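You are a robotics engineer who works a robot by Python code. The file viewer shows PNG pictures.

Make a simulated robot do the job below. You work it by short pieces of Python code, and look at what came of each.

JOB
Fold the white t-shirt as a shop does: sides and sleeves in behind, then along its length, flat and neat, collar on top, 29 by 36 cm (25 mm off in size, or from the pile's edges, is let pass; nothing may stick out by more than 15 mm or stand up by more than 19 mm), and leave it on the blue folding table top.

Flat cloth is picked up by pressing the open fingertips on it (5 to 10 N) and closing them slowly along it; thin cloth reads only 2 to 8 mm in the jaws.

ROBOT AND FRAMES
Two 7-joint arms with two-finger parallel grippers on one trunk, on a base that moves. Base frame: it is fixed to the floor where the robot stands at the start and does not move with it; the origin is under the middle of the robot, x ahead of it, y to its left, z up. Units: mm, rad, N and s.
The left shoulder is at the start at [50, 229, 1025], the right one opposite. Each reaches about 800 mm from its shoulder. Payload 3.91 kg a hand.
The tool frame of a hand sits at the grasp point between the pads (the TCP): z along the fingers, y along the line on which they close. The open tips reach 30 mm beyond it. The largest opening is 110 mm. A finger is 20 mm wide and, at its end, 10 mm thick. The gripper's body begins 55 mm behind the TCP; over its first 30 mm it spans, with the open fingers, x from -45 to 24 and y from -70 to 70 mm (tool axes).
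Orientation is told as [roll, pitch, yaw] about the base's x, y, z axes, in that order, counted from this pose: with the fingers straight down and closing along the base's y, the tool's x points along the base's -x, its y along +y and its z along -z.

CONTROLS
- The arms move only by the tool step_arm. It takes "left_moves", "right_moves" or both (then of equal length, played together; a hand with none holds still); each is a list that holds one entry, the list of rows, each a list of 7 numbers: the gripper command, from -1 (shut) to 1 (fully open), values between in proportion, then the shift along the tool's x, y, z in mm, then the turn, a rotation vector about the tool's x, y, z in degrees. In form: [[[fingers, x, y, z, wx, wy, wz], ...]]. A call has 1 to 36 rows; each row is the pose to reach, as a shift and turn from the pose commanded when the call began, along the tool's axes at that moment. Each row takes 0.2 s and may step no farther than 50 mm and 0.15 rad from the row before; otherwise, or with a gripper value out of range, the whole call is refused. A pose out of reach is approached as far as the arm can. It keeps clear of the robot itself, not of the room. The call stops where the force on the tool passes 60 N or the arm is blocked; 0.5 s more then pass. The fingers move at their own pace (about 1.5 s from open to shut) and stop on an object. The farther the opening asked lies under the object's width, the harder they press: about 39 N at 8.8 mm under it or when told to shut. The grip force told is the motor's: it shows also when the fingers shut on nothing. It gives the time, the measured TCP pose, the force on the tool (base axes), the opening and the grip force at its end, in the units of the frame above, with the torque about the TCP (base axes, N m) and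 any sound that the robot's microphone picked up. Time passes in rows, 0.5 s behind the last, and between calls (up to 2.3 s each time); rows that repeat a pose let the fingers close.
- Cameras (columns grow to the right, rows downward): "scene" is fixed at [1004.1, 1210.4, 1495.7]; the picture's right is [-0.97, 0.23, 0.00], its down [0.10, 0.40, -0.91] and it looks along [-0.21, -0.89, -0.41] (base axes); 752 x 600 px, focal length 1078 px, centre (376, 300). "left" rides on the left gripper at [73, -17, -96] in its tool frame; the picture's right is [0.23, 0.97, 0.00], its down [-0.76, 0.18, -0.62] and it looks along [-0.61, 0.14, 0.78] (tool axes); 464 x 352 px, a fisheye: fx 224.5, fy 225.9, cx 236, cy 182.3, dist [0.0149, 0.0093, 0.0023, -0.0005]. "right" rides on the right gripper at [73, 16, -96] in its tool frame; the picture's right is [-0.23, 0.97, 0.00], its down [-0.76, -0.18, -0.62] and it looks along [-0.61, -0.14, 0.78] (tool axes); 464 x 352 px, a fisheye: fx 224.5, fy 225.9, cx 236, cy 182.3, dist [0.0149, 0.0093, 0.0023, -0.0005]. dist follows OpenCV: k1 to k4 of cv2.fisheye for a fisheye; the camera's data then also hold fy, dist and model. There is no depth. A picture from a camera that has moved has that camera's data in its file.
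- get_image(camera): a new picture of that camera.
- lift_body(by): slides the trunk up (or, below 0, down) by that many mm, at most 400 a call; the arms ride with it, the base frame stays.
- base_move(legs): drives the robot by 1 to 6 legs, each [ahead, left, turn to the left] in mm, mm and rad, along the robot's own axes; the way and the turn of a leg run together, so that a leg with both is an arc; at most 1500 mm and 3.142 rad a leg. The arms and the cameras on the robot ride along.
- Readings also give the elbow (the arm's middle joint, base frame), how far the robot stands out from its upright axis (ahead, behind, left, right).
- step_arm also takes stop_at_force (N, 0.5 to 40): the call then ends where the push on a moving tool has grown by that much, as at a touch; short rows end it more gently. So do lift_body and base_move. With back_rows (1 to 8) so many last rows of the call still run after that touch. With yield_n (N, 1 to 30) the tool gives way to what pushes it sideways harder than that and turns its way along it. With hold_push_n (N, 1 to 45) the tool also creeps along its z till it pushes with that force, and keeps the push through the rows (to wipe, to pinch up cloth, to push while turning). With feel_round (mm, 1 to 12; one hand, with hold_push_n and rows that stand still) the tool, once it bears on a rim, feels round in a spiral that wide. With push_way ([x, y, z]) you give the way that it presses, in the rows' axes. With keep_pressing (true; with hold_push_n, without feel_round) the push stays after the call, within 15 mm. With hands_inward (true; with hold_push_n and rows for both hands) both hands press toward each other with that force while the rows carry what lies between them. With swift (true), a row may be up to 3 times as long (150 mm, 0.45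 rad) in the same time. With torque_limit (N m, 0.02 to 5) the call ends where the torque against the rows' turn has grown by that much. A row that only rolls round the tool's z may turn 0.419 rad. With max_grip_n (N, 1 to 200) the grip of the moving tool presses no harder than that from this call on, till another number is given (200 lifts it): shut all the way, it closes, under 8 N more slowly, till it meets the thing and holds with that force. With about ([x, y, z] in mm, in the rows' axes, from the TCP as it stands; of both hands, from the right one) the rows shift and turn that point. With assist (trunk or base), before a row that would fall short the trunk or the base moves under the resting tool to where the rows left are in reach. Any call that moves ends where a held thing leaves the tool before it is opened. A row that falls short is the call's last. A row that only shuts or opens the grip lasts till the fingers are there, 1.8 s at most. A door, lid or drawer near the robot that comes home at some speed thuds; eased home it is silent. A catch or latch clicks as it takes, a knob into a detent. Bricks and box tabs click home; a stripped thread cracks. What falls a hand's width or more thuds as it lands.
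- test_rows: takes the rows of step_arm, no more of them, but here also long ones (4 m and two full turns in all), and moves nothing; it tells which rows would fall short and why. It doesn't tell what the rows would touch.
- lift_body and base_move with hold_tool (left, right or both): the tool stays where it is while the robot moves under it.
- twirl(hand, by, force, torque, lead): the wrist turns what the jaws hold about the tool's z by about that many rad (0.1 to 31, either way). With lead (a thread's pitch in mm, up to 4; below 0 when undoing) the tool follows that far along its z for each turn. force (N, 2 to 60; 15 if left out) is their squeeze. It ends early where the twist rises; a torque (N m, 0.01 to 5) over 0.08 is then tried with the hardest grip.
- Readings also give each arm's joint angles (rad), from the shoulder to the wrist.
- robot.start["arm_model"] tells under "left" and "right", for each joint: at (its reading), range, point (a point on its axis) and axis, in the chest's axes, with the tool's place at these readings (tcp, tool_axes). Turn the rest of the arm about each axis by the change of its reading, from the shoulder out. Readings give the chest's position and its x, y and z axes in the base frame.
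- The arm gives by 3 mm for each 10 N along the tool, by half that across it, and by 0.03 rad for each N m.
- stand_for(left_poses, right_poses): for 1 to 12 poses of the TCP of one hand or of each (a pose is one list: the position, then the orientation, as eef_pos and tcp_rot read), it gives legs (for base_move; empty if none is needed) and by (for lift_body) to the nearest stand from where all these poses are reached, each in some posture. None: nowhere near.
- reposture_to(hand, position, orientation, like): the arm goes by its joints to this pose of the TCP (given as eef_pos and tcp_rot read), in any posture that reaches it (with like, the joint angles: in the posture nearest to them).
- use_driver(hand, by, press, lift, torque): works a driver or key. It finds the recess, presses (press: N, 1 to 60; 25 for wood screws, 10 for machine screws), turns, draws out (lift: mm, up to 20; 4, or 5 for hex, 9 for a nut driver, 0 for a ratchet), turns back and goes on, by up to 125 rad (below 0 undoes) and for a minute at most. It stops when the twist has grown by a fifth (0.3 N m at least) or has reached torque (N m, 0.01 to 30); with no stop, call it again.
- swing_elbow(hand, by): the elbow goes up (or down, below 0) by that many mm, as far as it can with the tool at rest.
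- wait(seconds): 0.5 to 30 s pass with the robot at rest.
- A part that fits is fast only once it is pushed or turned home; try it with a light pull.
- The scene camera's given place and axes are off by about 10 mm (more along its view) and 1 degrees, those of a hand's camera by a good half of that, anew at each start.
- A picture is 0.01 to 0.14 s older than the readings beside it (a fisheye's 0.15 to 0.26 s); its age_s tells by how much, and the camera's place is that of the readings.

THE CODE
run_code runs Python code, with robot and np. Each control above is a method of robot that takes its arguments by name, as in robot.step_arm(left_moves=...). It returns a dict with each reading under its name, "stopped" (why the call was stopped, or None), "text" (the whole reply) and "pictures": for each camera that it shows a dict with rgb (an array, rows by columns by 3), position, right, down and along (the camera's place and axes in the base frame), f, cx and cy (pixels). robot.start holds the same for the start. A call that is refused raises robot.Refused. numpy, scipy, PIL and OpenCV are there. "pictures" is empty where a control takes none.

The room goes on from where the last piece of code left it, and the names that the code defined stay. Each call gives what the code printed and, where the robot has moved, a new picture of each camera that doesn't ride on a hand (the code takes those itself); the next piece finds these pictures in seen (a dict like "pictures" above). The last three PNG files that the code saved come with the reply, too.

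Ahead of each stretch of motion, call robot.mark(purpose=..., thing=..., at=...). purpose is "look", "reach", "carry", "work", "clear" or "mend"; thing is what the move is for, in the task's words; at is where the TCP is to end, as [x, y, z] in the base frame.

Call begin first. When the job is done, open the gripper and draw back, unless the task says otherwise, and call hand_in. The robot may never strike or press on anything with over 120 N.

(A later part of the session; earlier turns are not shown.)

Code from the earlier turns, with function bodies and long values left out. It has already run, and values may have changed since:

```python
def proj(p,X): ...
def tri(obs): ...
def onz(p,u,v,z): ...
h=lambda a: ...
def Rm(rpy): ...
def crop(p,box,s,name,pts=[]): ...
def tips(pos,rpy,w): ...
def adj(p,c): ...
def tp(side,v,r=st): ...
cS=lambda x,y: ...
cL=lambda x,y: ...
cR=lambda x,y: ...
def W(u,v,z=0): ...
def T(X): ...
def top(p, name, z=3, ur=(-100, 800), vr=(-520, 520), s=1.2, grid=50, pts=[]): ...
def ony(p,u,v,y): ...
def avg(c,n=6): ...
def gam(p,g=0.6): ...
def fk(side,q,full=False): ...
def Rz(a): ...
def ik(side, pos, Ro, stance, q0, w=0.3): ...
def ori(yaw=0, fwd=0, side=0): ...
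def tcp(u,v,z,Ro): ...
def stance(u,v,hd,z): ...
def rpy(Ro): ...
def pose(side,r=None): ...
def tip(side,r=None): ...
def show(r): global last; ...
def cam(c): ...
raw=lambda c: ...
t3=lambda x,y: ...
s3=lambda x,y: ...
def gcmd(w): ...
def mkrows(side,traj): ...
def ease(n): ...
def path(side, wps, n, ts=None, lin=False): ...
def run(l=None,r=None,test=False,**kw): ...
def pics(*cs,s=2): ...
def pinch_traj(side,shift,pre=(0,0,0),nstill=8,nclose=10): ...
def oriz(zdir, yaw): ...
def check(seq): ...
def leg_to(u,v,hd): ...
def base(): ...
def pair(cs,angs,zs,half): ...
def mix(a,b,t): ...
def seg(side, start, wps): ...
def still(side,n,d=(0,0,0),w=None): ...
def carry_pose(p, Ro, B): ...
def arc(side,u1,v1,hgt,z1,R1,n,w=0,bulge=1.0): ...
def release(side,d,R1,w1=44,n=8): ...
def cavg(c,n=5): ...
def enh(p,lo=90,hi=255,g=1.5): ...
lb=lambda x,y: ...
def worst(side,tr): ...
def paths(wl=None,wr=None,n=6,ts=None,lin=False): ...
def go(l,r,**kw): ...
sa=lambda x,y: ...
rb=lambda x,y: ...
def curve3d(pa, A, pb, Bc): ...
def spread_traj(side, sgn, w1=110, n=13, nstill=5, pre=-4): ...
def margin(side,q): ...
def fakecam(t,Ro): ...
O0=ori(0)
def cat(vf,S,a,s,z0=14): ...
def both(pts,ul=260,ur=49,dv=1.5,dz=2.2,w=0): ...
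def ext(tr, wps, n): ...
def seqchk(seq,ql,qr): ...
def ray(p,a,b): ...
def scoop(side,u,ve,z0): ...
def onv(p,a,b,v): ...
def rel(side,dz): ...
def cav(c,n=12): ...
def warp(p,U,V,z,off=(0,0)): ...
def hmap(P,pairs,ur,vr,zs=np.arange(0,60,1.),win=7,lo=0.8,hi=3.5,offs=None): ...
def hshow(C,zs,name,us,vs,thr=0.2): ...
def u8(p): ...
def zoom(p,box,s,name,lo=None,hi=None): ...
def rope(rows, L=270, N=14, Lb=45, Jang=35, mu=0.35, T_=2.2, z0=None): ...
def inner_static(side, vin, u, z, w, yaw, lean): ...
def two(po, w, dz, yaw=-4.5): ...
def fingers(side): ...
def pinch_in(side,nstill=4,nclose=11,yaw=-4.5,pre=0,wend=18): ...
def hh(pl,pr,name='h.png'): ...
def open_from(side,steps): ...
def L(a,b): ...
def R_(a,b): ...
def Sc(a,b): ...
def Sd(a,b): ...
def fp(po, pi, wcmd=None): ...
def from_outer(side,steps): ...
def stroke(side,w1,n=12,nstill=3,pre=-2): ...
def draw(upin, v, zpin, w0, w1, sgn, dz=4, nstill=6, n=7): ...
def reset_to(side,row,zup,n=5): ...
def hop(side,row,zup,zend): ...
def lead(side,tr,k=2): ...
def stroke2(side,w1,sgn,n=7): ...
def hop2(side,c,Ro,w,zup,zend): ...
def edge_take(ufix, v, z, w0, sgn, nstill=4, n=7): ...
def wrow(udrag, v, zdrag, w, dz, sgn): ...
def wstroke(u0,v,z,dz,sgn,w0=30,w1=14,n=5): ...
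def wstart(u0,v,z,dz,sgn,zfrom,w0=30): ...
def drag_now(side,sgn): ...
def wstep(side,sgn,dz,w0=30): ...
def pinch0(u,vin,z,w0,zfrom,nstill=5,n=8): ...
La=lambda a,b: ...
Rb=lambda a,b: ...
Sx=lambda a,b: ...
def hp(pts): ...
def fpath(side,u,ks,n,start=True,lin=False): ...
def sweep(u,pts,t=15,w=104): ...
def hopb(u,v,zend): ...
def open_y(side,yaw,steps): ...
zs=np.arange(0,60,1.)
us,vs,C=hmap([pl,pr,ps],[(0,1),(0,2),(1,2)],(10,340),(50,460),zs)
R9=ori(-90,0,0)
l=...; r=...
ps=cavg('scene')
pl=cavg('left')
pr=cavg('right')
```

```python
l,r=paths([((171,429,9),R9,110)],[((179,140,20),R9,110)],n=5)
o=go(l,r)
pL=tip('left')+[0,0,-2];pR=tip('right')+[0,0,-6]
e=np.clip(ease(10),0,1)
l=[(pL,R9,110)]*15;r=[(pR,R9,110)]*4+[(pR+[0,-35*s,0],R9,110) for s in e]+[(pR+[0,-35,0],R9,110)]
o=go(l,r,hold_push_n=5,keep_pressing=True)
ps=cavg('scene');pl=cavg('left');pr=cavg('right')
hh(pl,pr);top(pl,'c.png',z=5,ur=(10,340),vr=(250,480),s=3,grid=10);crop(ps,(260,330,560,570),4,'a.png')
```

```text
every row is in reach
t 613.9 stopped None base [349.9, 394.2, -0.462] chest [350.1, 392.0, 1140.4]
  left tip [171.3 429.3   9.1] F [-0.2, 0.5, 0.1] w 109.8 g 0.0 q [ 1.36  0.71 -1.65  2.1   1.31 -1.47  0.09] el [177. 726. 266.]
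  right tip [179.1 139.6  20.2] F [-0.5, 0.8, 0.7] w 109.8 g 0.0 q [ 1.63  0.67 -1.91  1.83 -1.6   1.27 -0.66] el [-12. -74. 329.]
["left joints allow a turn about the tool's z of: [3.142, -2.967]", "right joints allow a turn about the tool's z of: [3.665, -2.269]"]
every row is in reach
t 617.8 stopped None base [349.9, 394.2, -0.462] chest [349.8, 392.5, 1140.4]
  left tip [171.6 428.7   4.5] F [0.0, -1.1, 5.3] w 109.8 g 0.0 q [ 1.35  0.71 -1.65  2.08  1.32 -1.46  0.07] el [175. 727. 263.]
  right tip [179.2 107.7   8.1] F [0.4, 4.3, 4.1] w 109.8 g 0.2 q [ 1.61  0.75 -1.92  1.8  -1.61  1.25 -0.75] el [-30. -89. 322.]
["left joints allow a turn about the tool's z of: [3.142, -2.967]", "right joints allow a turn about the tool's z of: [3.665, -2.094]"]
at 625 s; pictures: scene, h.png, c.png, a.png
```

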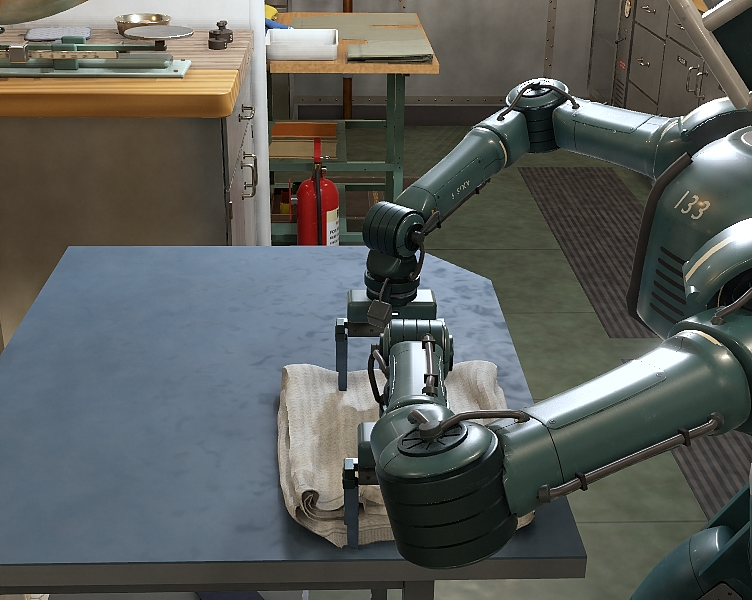

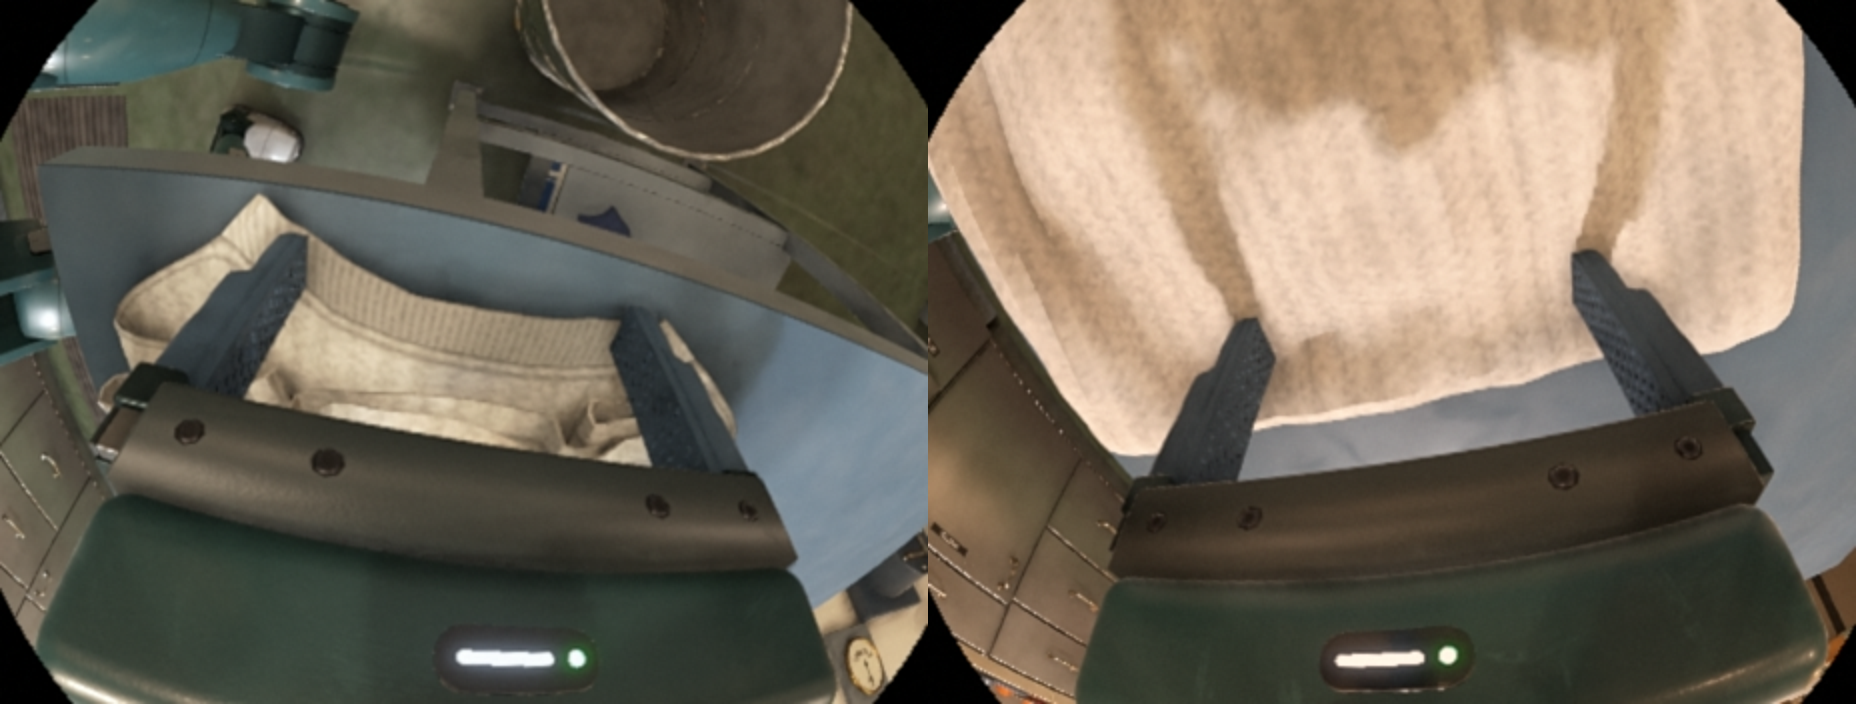

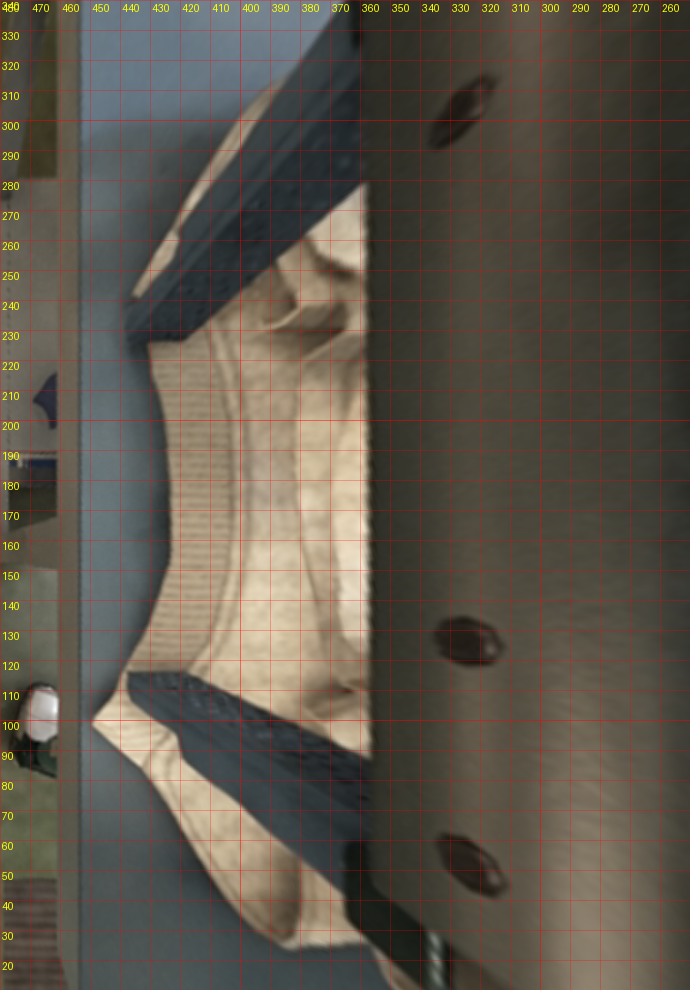

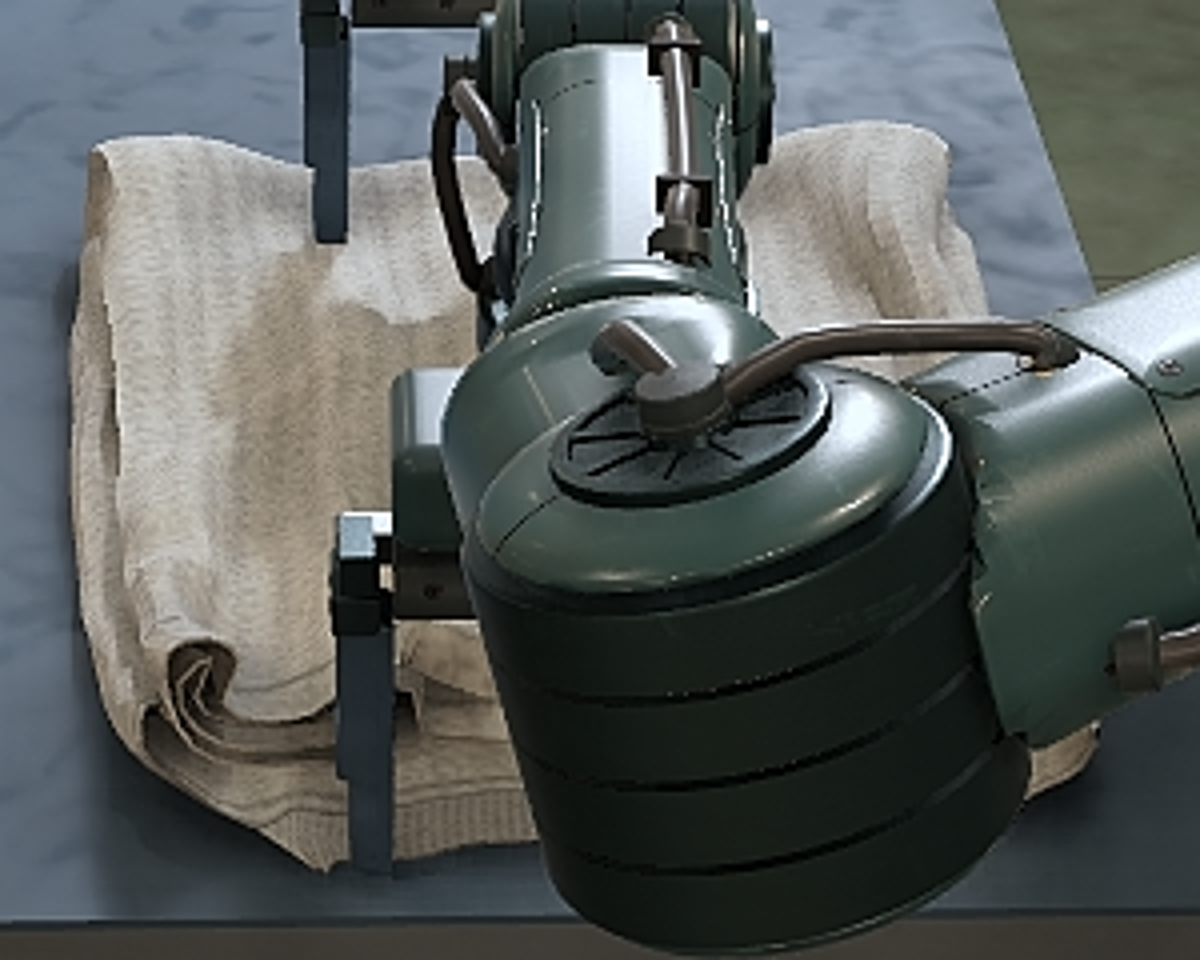

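```python
robot.mark(purpose="mend",thing="white t-shirt: flatten the near corner of the fold",at=tcp(72,115,12,R9).tolist())
_,r=paths(None,[((179,109,40),R9,108),((140,112,95),R9,70),((80,115,110),R9,40)],n=9)
o=go(None,r)
ps=cavg('scene');pl=cavg('left');pr=cavg('right')
hh(pl,pr);top(pr,'c.png',z=20,ur=(-10,360),vr=(30,330),s=3,grid=20);crop(ps,(260,330,560,570),4,'a.png')
```

```text
every row is in reach
t 628.2 stopped None base [349.9, 394.2, -0.462] chest [350.0, 392.1, 1139.8]
  left tip [171.7 428.8   4.5] F [-0.1, -0.4, 4.9] w 109.8 g 0.1 q [ 1.35  0.71 -1.65  2.08  1.32 -1.46  0.07] el [175. 727. 263.]
  right tip [ 78.8 113.2 106.7] F [-0.5, 1.3, 0.2] w 52.6 g 0.1 q [ 1.83  0.99 -1.84  2.26 -1.5   1.45 -0.58] el [-100. -125.  363.]
["right joints allow a turn about the tool's z of: [3.491, -2.443]"]
at 628 s; pictures: scene, h.png, c.png, a.png
```

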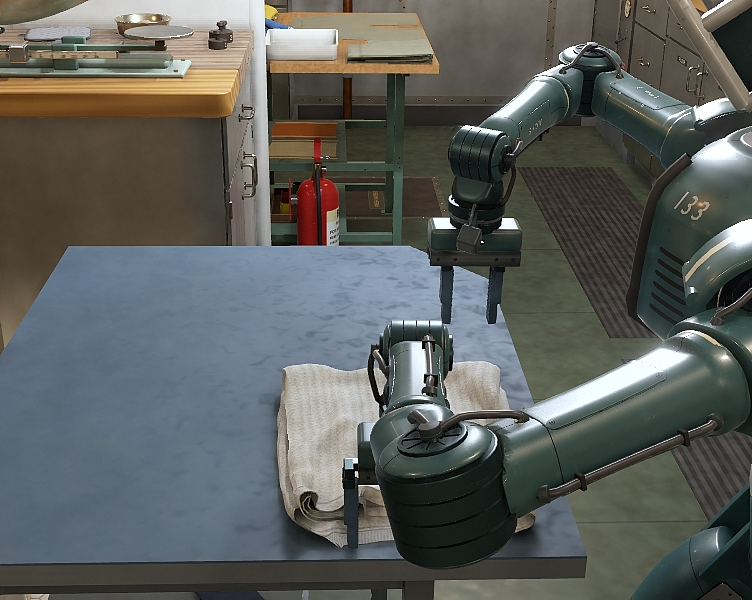

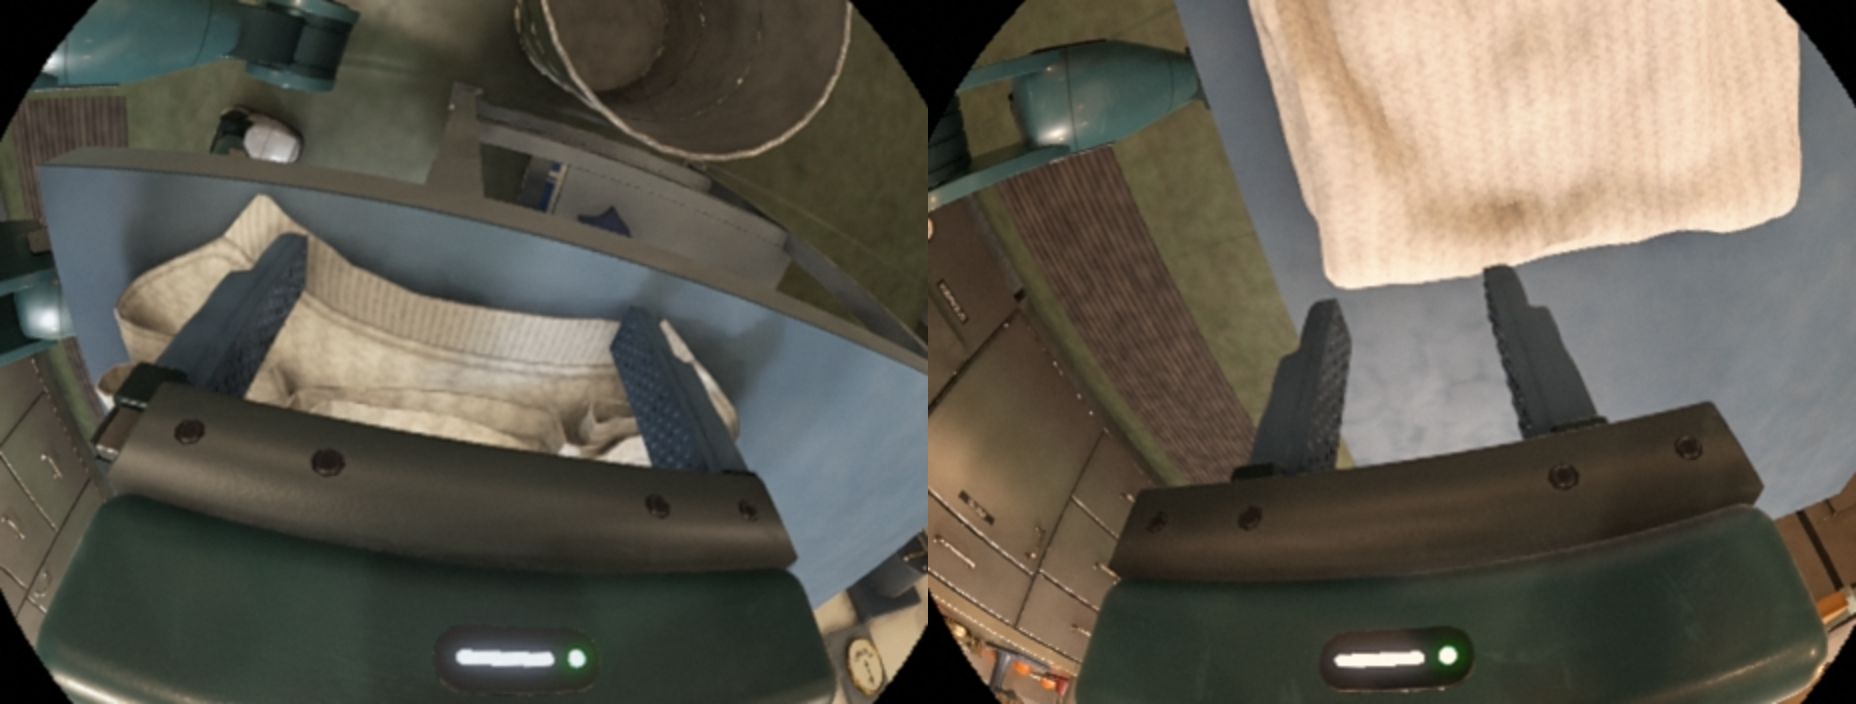

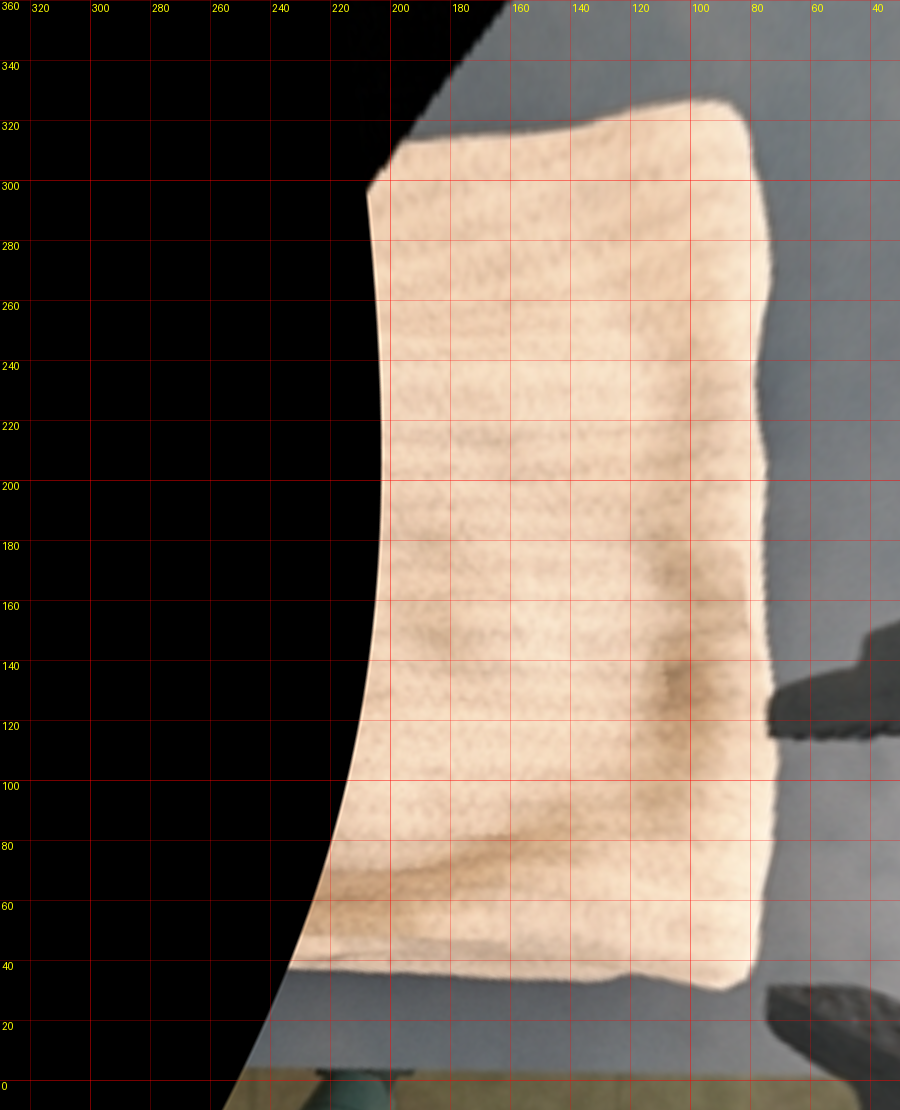

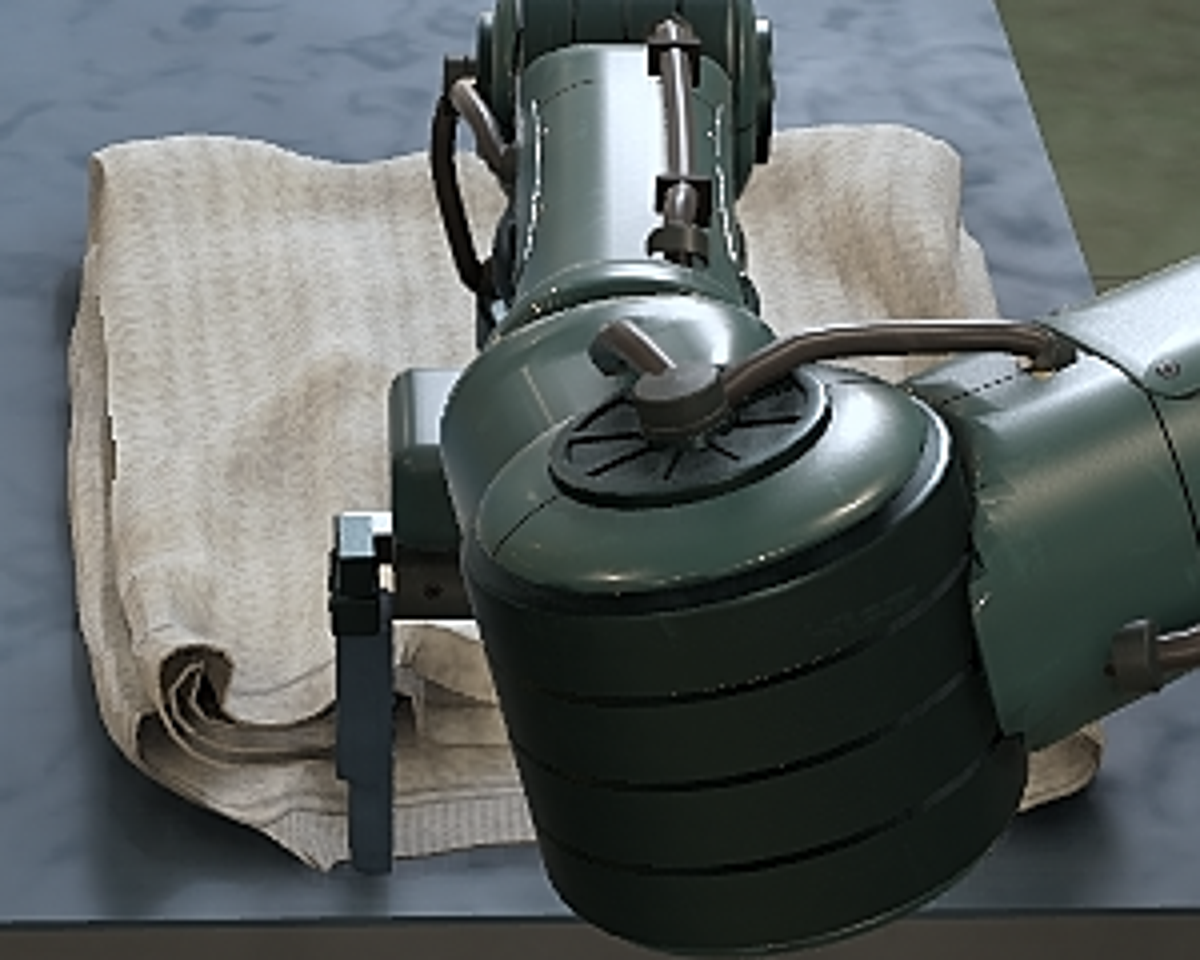

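```python
def rowsz(u,v,zs_,Ro,w): return [((u,v,z),Ro,w) for z in zs_]
_,r=paths(None,[((69,99,62),R9,36),((68,97,14),R9,36)],n=6)
r=[(a,b,36) for a,b,c in r]+rowsz(68,97,[8,6,6,6,12],R9,36)
r=ext(r,[((72,97,45),R9,36),((175,98,72),R9,36),((283,99,60),R9,36),((288,99,14),R9,36)],12)+rowsz(288,99,[8.5,6.5,6.5,6.5,12],R9,36)
r=ext(r,[((287,100,45),R9,36),((240,130,100),R9,40),((180,170,130),R9,50)],7)
print(len(r),worst('right',r))
o=go(None,r)
ps=cavg('scene');pl=cavg('left');pr=cavg('right')
hh(pl,pr);top(pr,'c.png',z=14,ur=(-10,360),vr=(30,330),s=3,grid=20);crop(ps,(260,330,560,570),4,'a.png')
```

```text
35 0.8269801266314644
every row is in reach
t 636.1 stopped None base [349.9, 394.2, -0.462] chest [350.0, 392.1, 1139.9]
  left tip [171.8 429.    4.5] F [-0.4, -0.9, 4.5] w 109.8 g 0.0 q [ 1.35  0.71 -1.66  2.08  1.32 -1.46  0.07] el [176. 727. 264.]
  right tip [180.6 169.  130.6] F [-0.6, 0.8, 0.0] w 50.4 g 0.0 q [ 1.81  0.63 -1.77  1.85 -1.4   1.47 -0.62] el [ -7. -63. 378.]
["right joints allow a turn about the tool's z of: [3.665, -2.269]"]
at 636 s; pictures: scene, h.png, c.png, a.png
```

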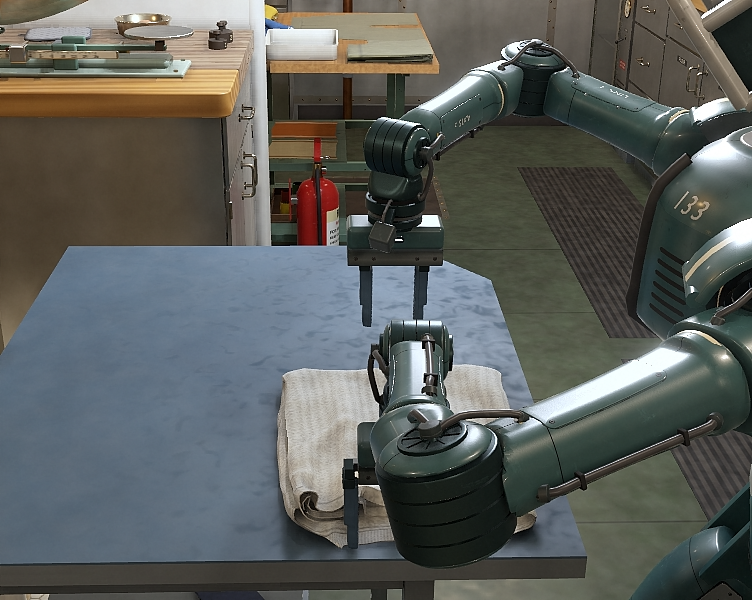

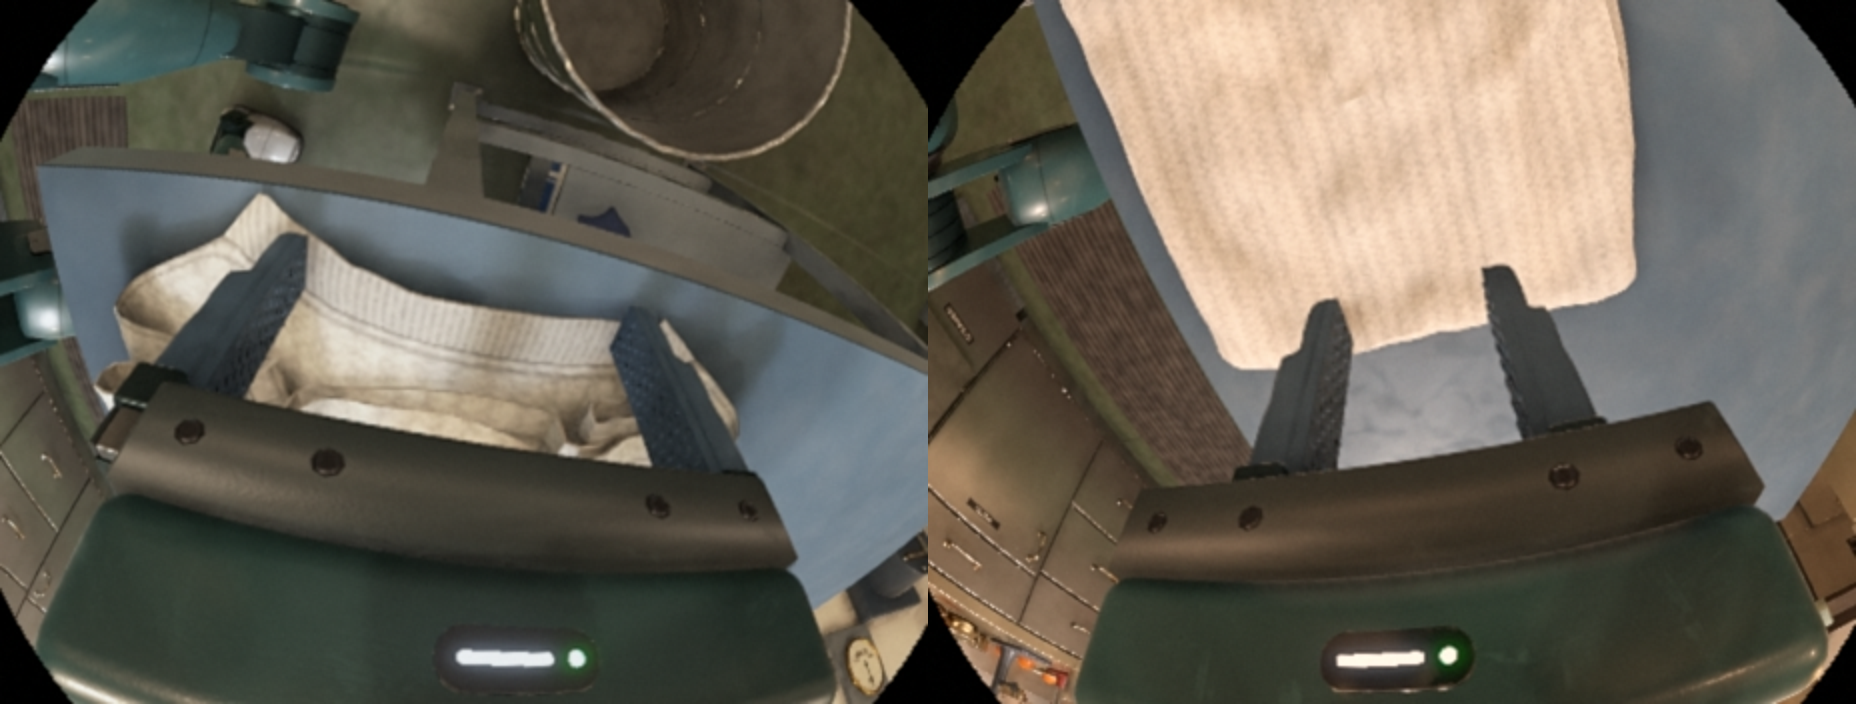

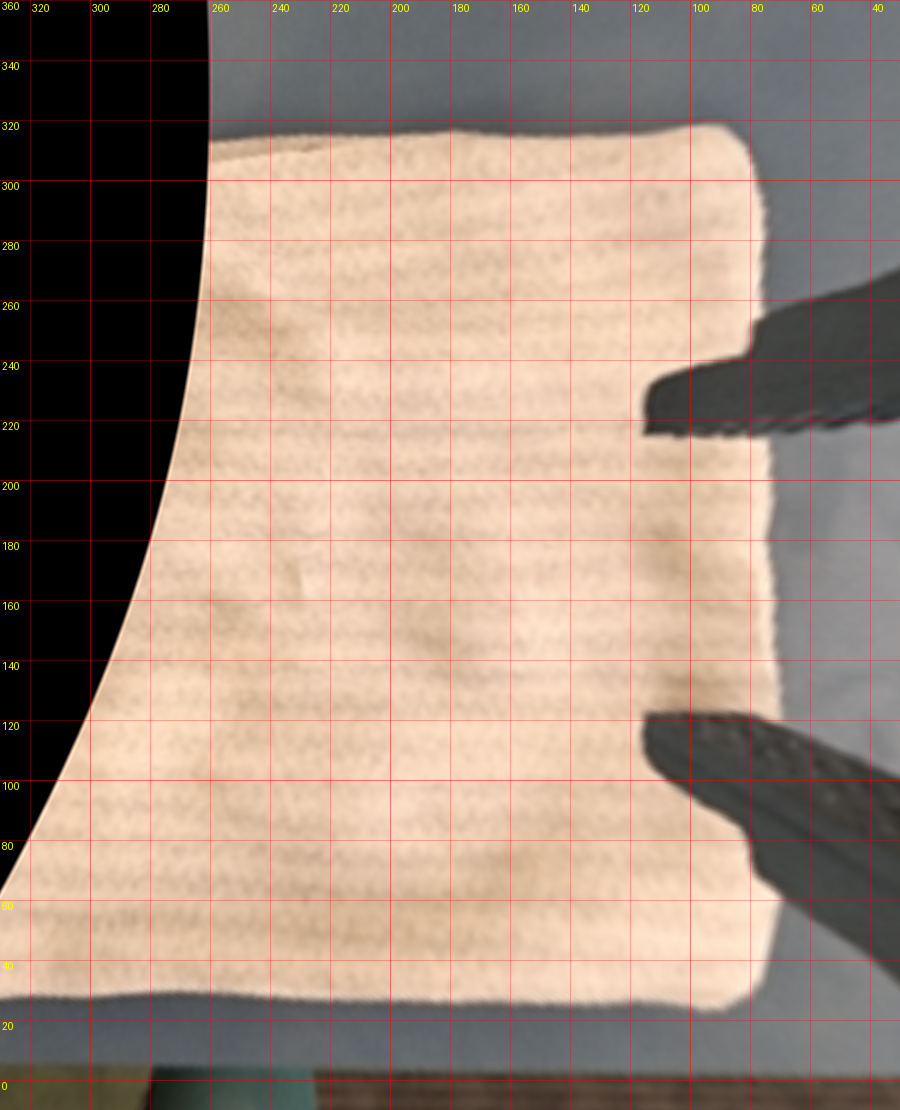

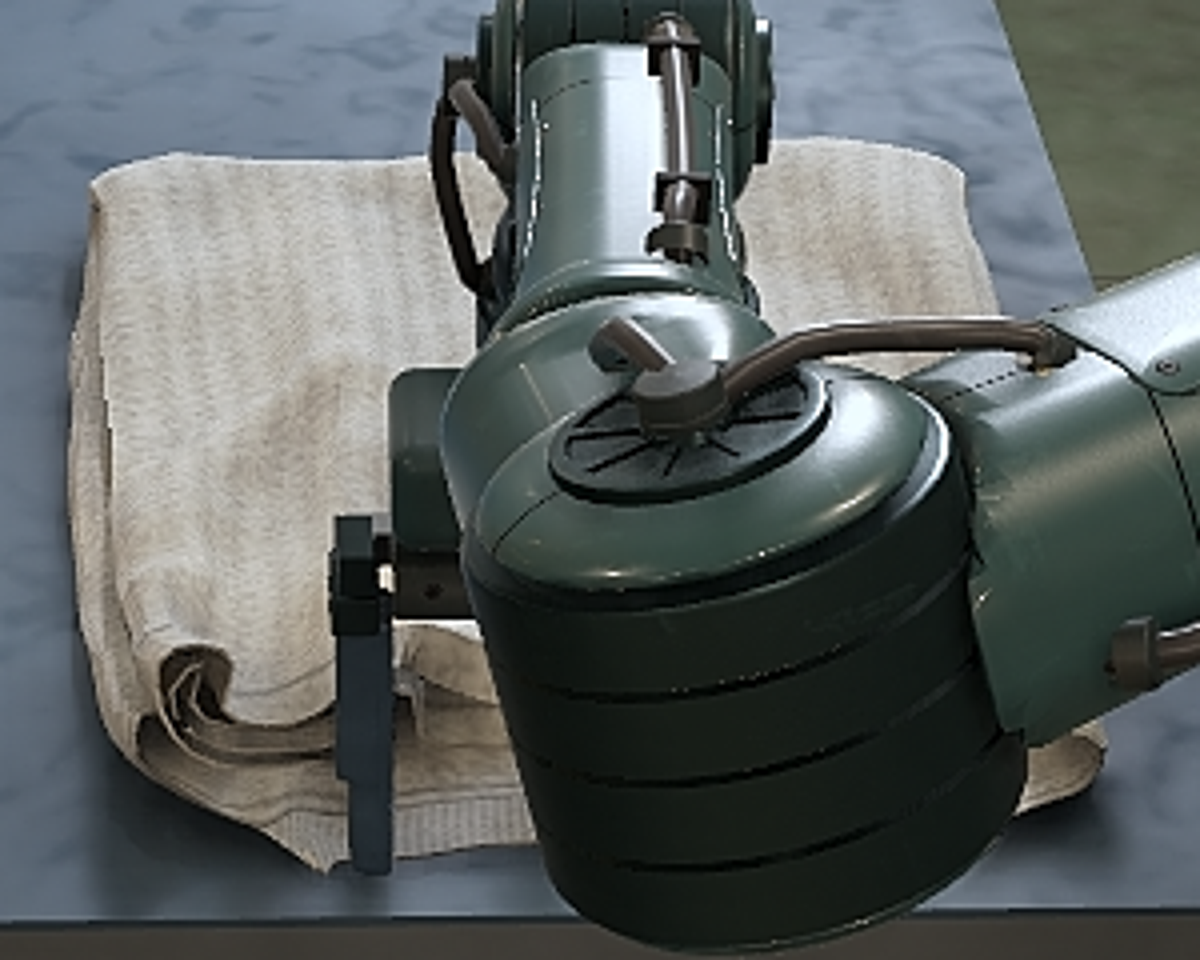

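```python
print({k:globals().get(k) for k in ('ve','z0','ul','ur')})
Rs=ori(-90,0,3)
robot.mark(purpose="mend",thing="white t-shirt: spread the rolled far hem corner",at=tcp(250,366,12,Rs).tolist())
l,r=paths([((171,429,35),R9,108),((205,400,70),R9,55),((248,366,58),Rs,14)],[((150,215,125),ori(-65,0,0),42),((95,295,95),ori(-22,0,0),28),((64,330,62),O0,20)],n=13)
o=go(l,r)
ps=cavg('scene');pl=cavg('left');pr=cavg('right')
hh(pl,pr);top(pl,'c.png',z=18,ur=(180,350),vr=(280,460),s=5,grid=10);crop(ps,(260,400,560,570),4,'a.png')
```

```text
{'ve': None, 'z0': np.float64(8.60011999983999), 'ul': np.float64(111.31128532292487), 'ur': np.float64(116.40785962501046)}
every row is in reach
t 639.6 stopped None base [349.9, 394.2, -0.462] chest [350.2, 392.2, 1140.0]
  left tip [247.4 367.1  56.3] F [-0.2, 0.4, 0.1] w 31.9 g 0.1 q [ 1.45  0.5  -1.57  1.78  1.4  -1.54 -0.05] el [200. 665. 287.]
  right tip [ 64.2 330.5  61.6] F [-0.6, 0.8, 0.1] w 21.6 g 0.2 q [ 1.67  0.23 -1.78  2.14 -1.6   1.36 -1.49] el [ 68.  36. 345.]
["left joints allow a turn about the tool's z of: [2.967, -3.142]", "right joints allow a turn about the tool's z of: [4.538, -1.396]"]
at 640 s; pictures: scene, h.png, c.png, a.png
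```

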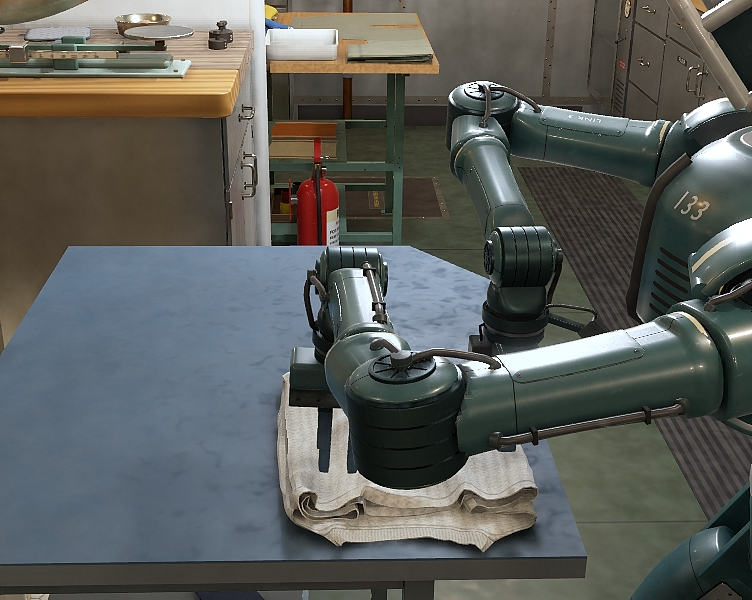

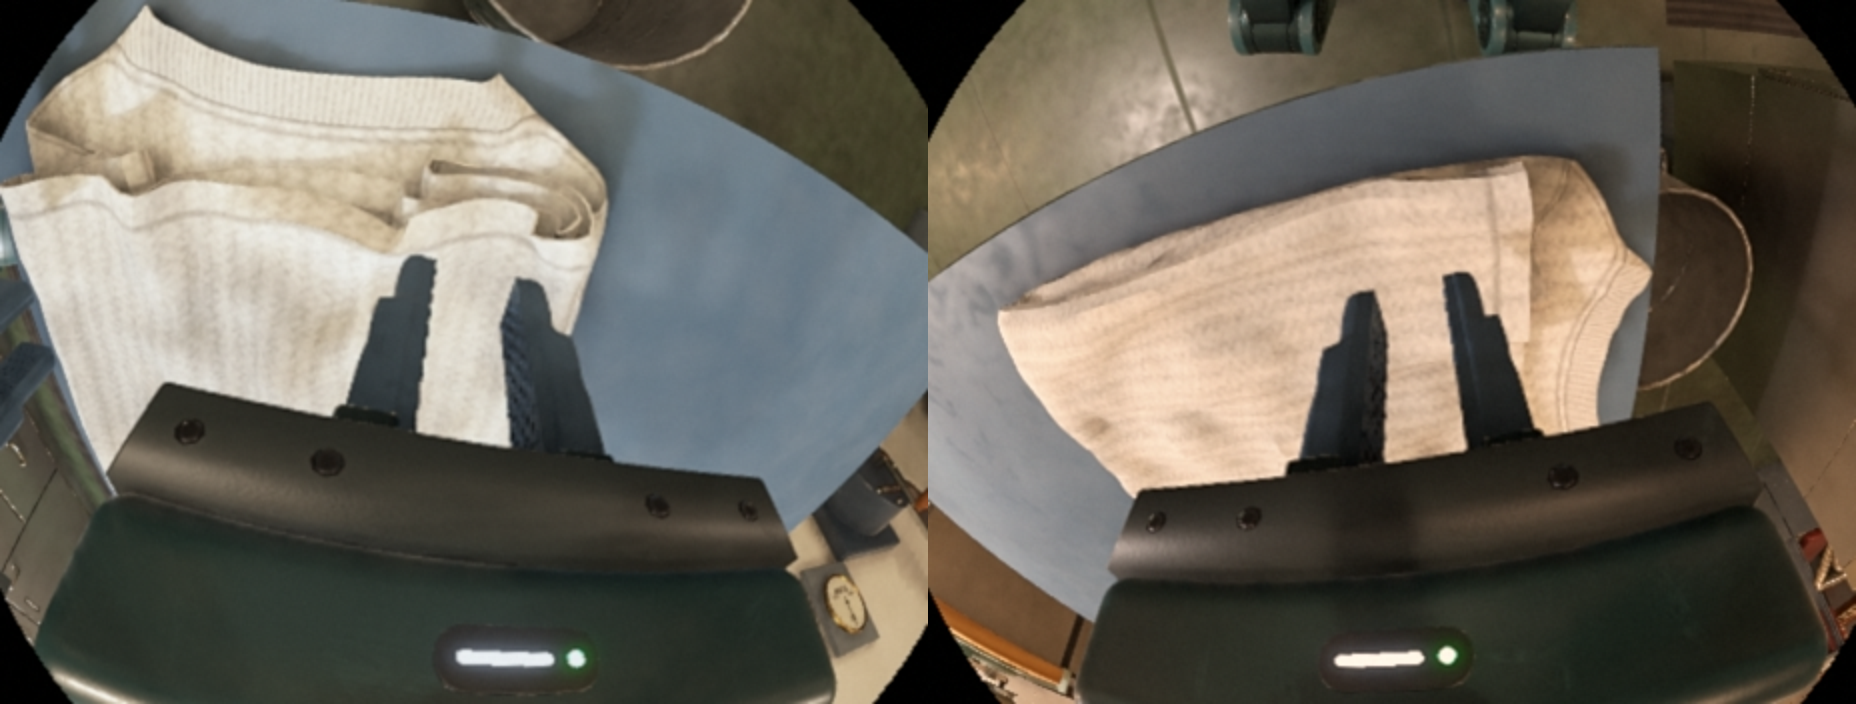

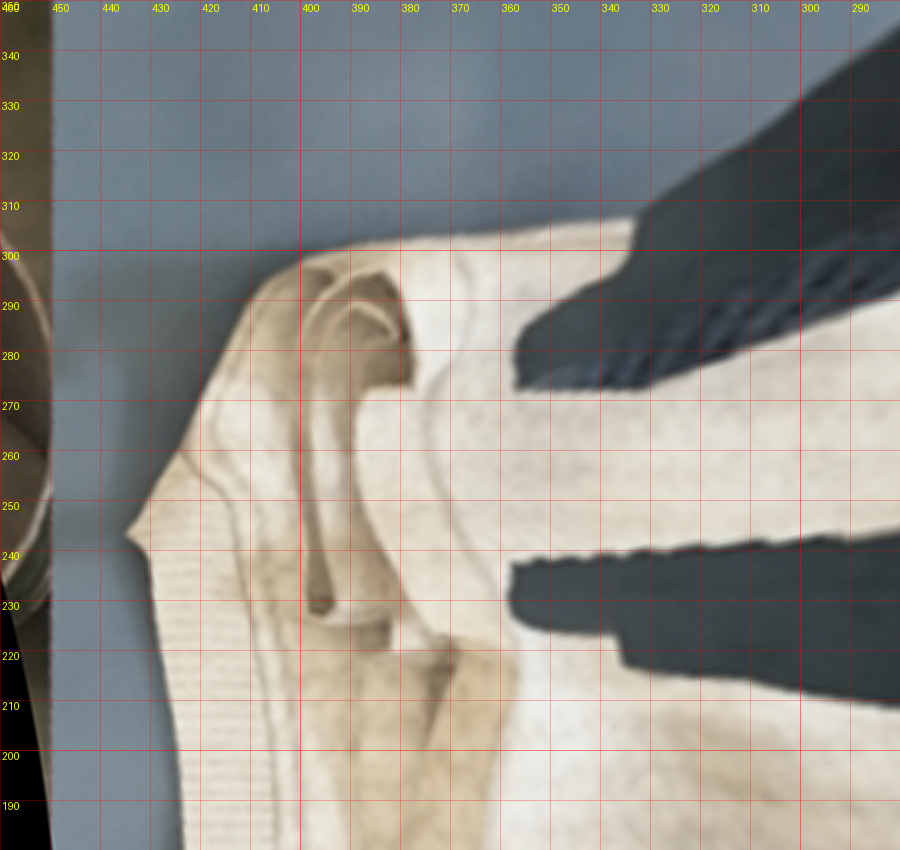

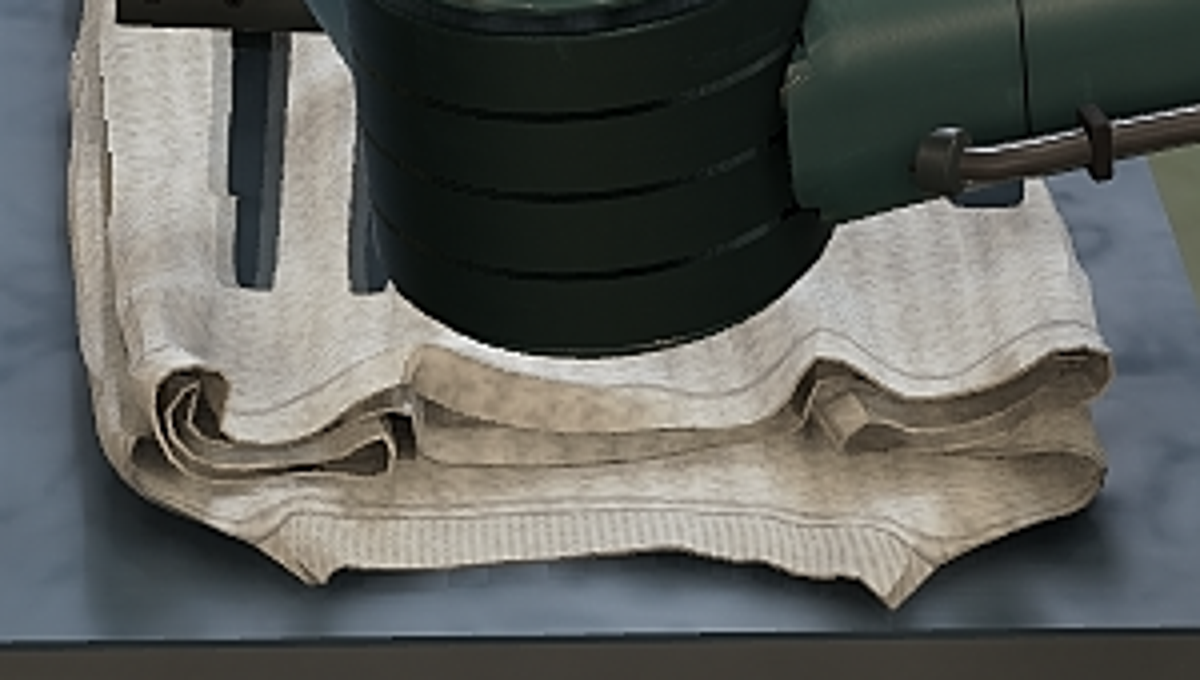

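```python
l,_=paths([((250,371,20),Rs,14)],None,n=5);l=[(a,b,14) for a,b,c in l]
o=go(l,None)
steps=[(14,3,-5)]+[(14,3,-7)]*3+[(w,3,-7) for w in np.linspace(14,64,10)[1:]]+[(64,3,-7)]
o=go(open_y('left',-90,steps),None,hold_push_n=5)
ps=cavg('scene');pl=cavg('left')
crop(pl,(100,40,420,260),4,'b.png');crop(ps,(260,400,560,570),4,'a.png');print(fingers('left'))
```

```text
every row is in reach
t 641.5 stopped None base [349.9, 394.2, -0.462] chest [350.3, 391.8, 1139.2]
  left tip [250.5 370.5  19.7] F [-0.1, 0.4, 0.3] w 13.7 g 0.1 q [ 1.41  0.5  -1.62  1.74  1.36 -1.47 -0.07] el [197. 665. 273.]
  right tip [ 64.5 330.4  61.7] F [-0.6, 0.9, 0.1] w 21.6 g 0.0 q [ 1.67  0.23 -1.78  2.14 -1.6   1.36 -1.49] el [ 68.  36. 345.]
["left joints allow a turn about the tool's z of: [2.967, -3.142]"]
every row is in reach
t 644.5 stopped None base [349.9, 394.2, -0.462] chest [350.0, 391.9, 1139.2]
  left tip [274.2 370.   11.4] F [-1.8, 0.8, 4.2] w 64.4 g 0.5 q [ 1.39  0.49 -1.61  1.65  1.35 -1.44 -0.15] el [197. 662. 268.]
  right tip [ 64.1 330.5  61.8] F [-0.8, 0.8, 0.1] w 21.6 g 0.0 q [ 1.67  0.23 -1.78  2.14 -1.6   1.36 -1.49] el [ 68.  36. 345.]
["left joints allow a turn about the tool's z of: [2.793, -3.491]"]
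(array([306.356, 369.996,  13.081]), array([242.04 , 369.959,   9.798]))
at 644 s; pictures: scene, b.png, a.png
```

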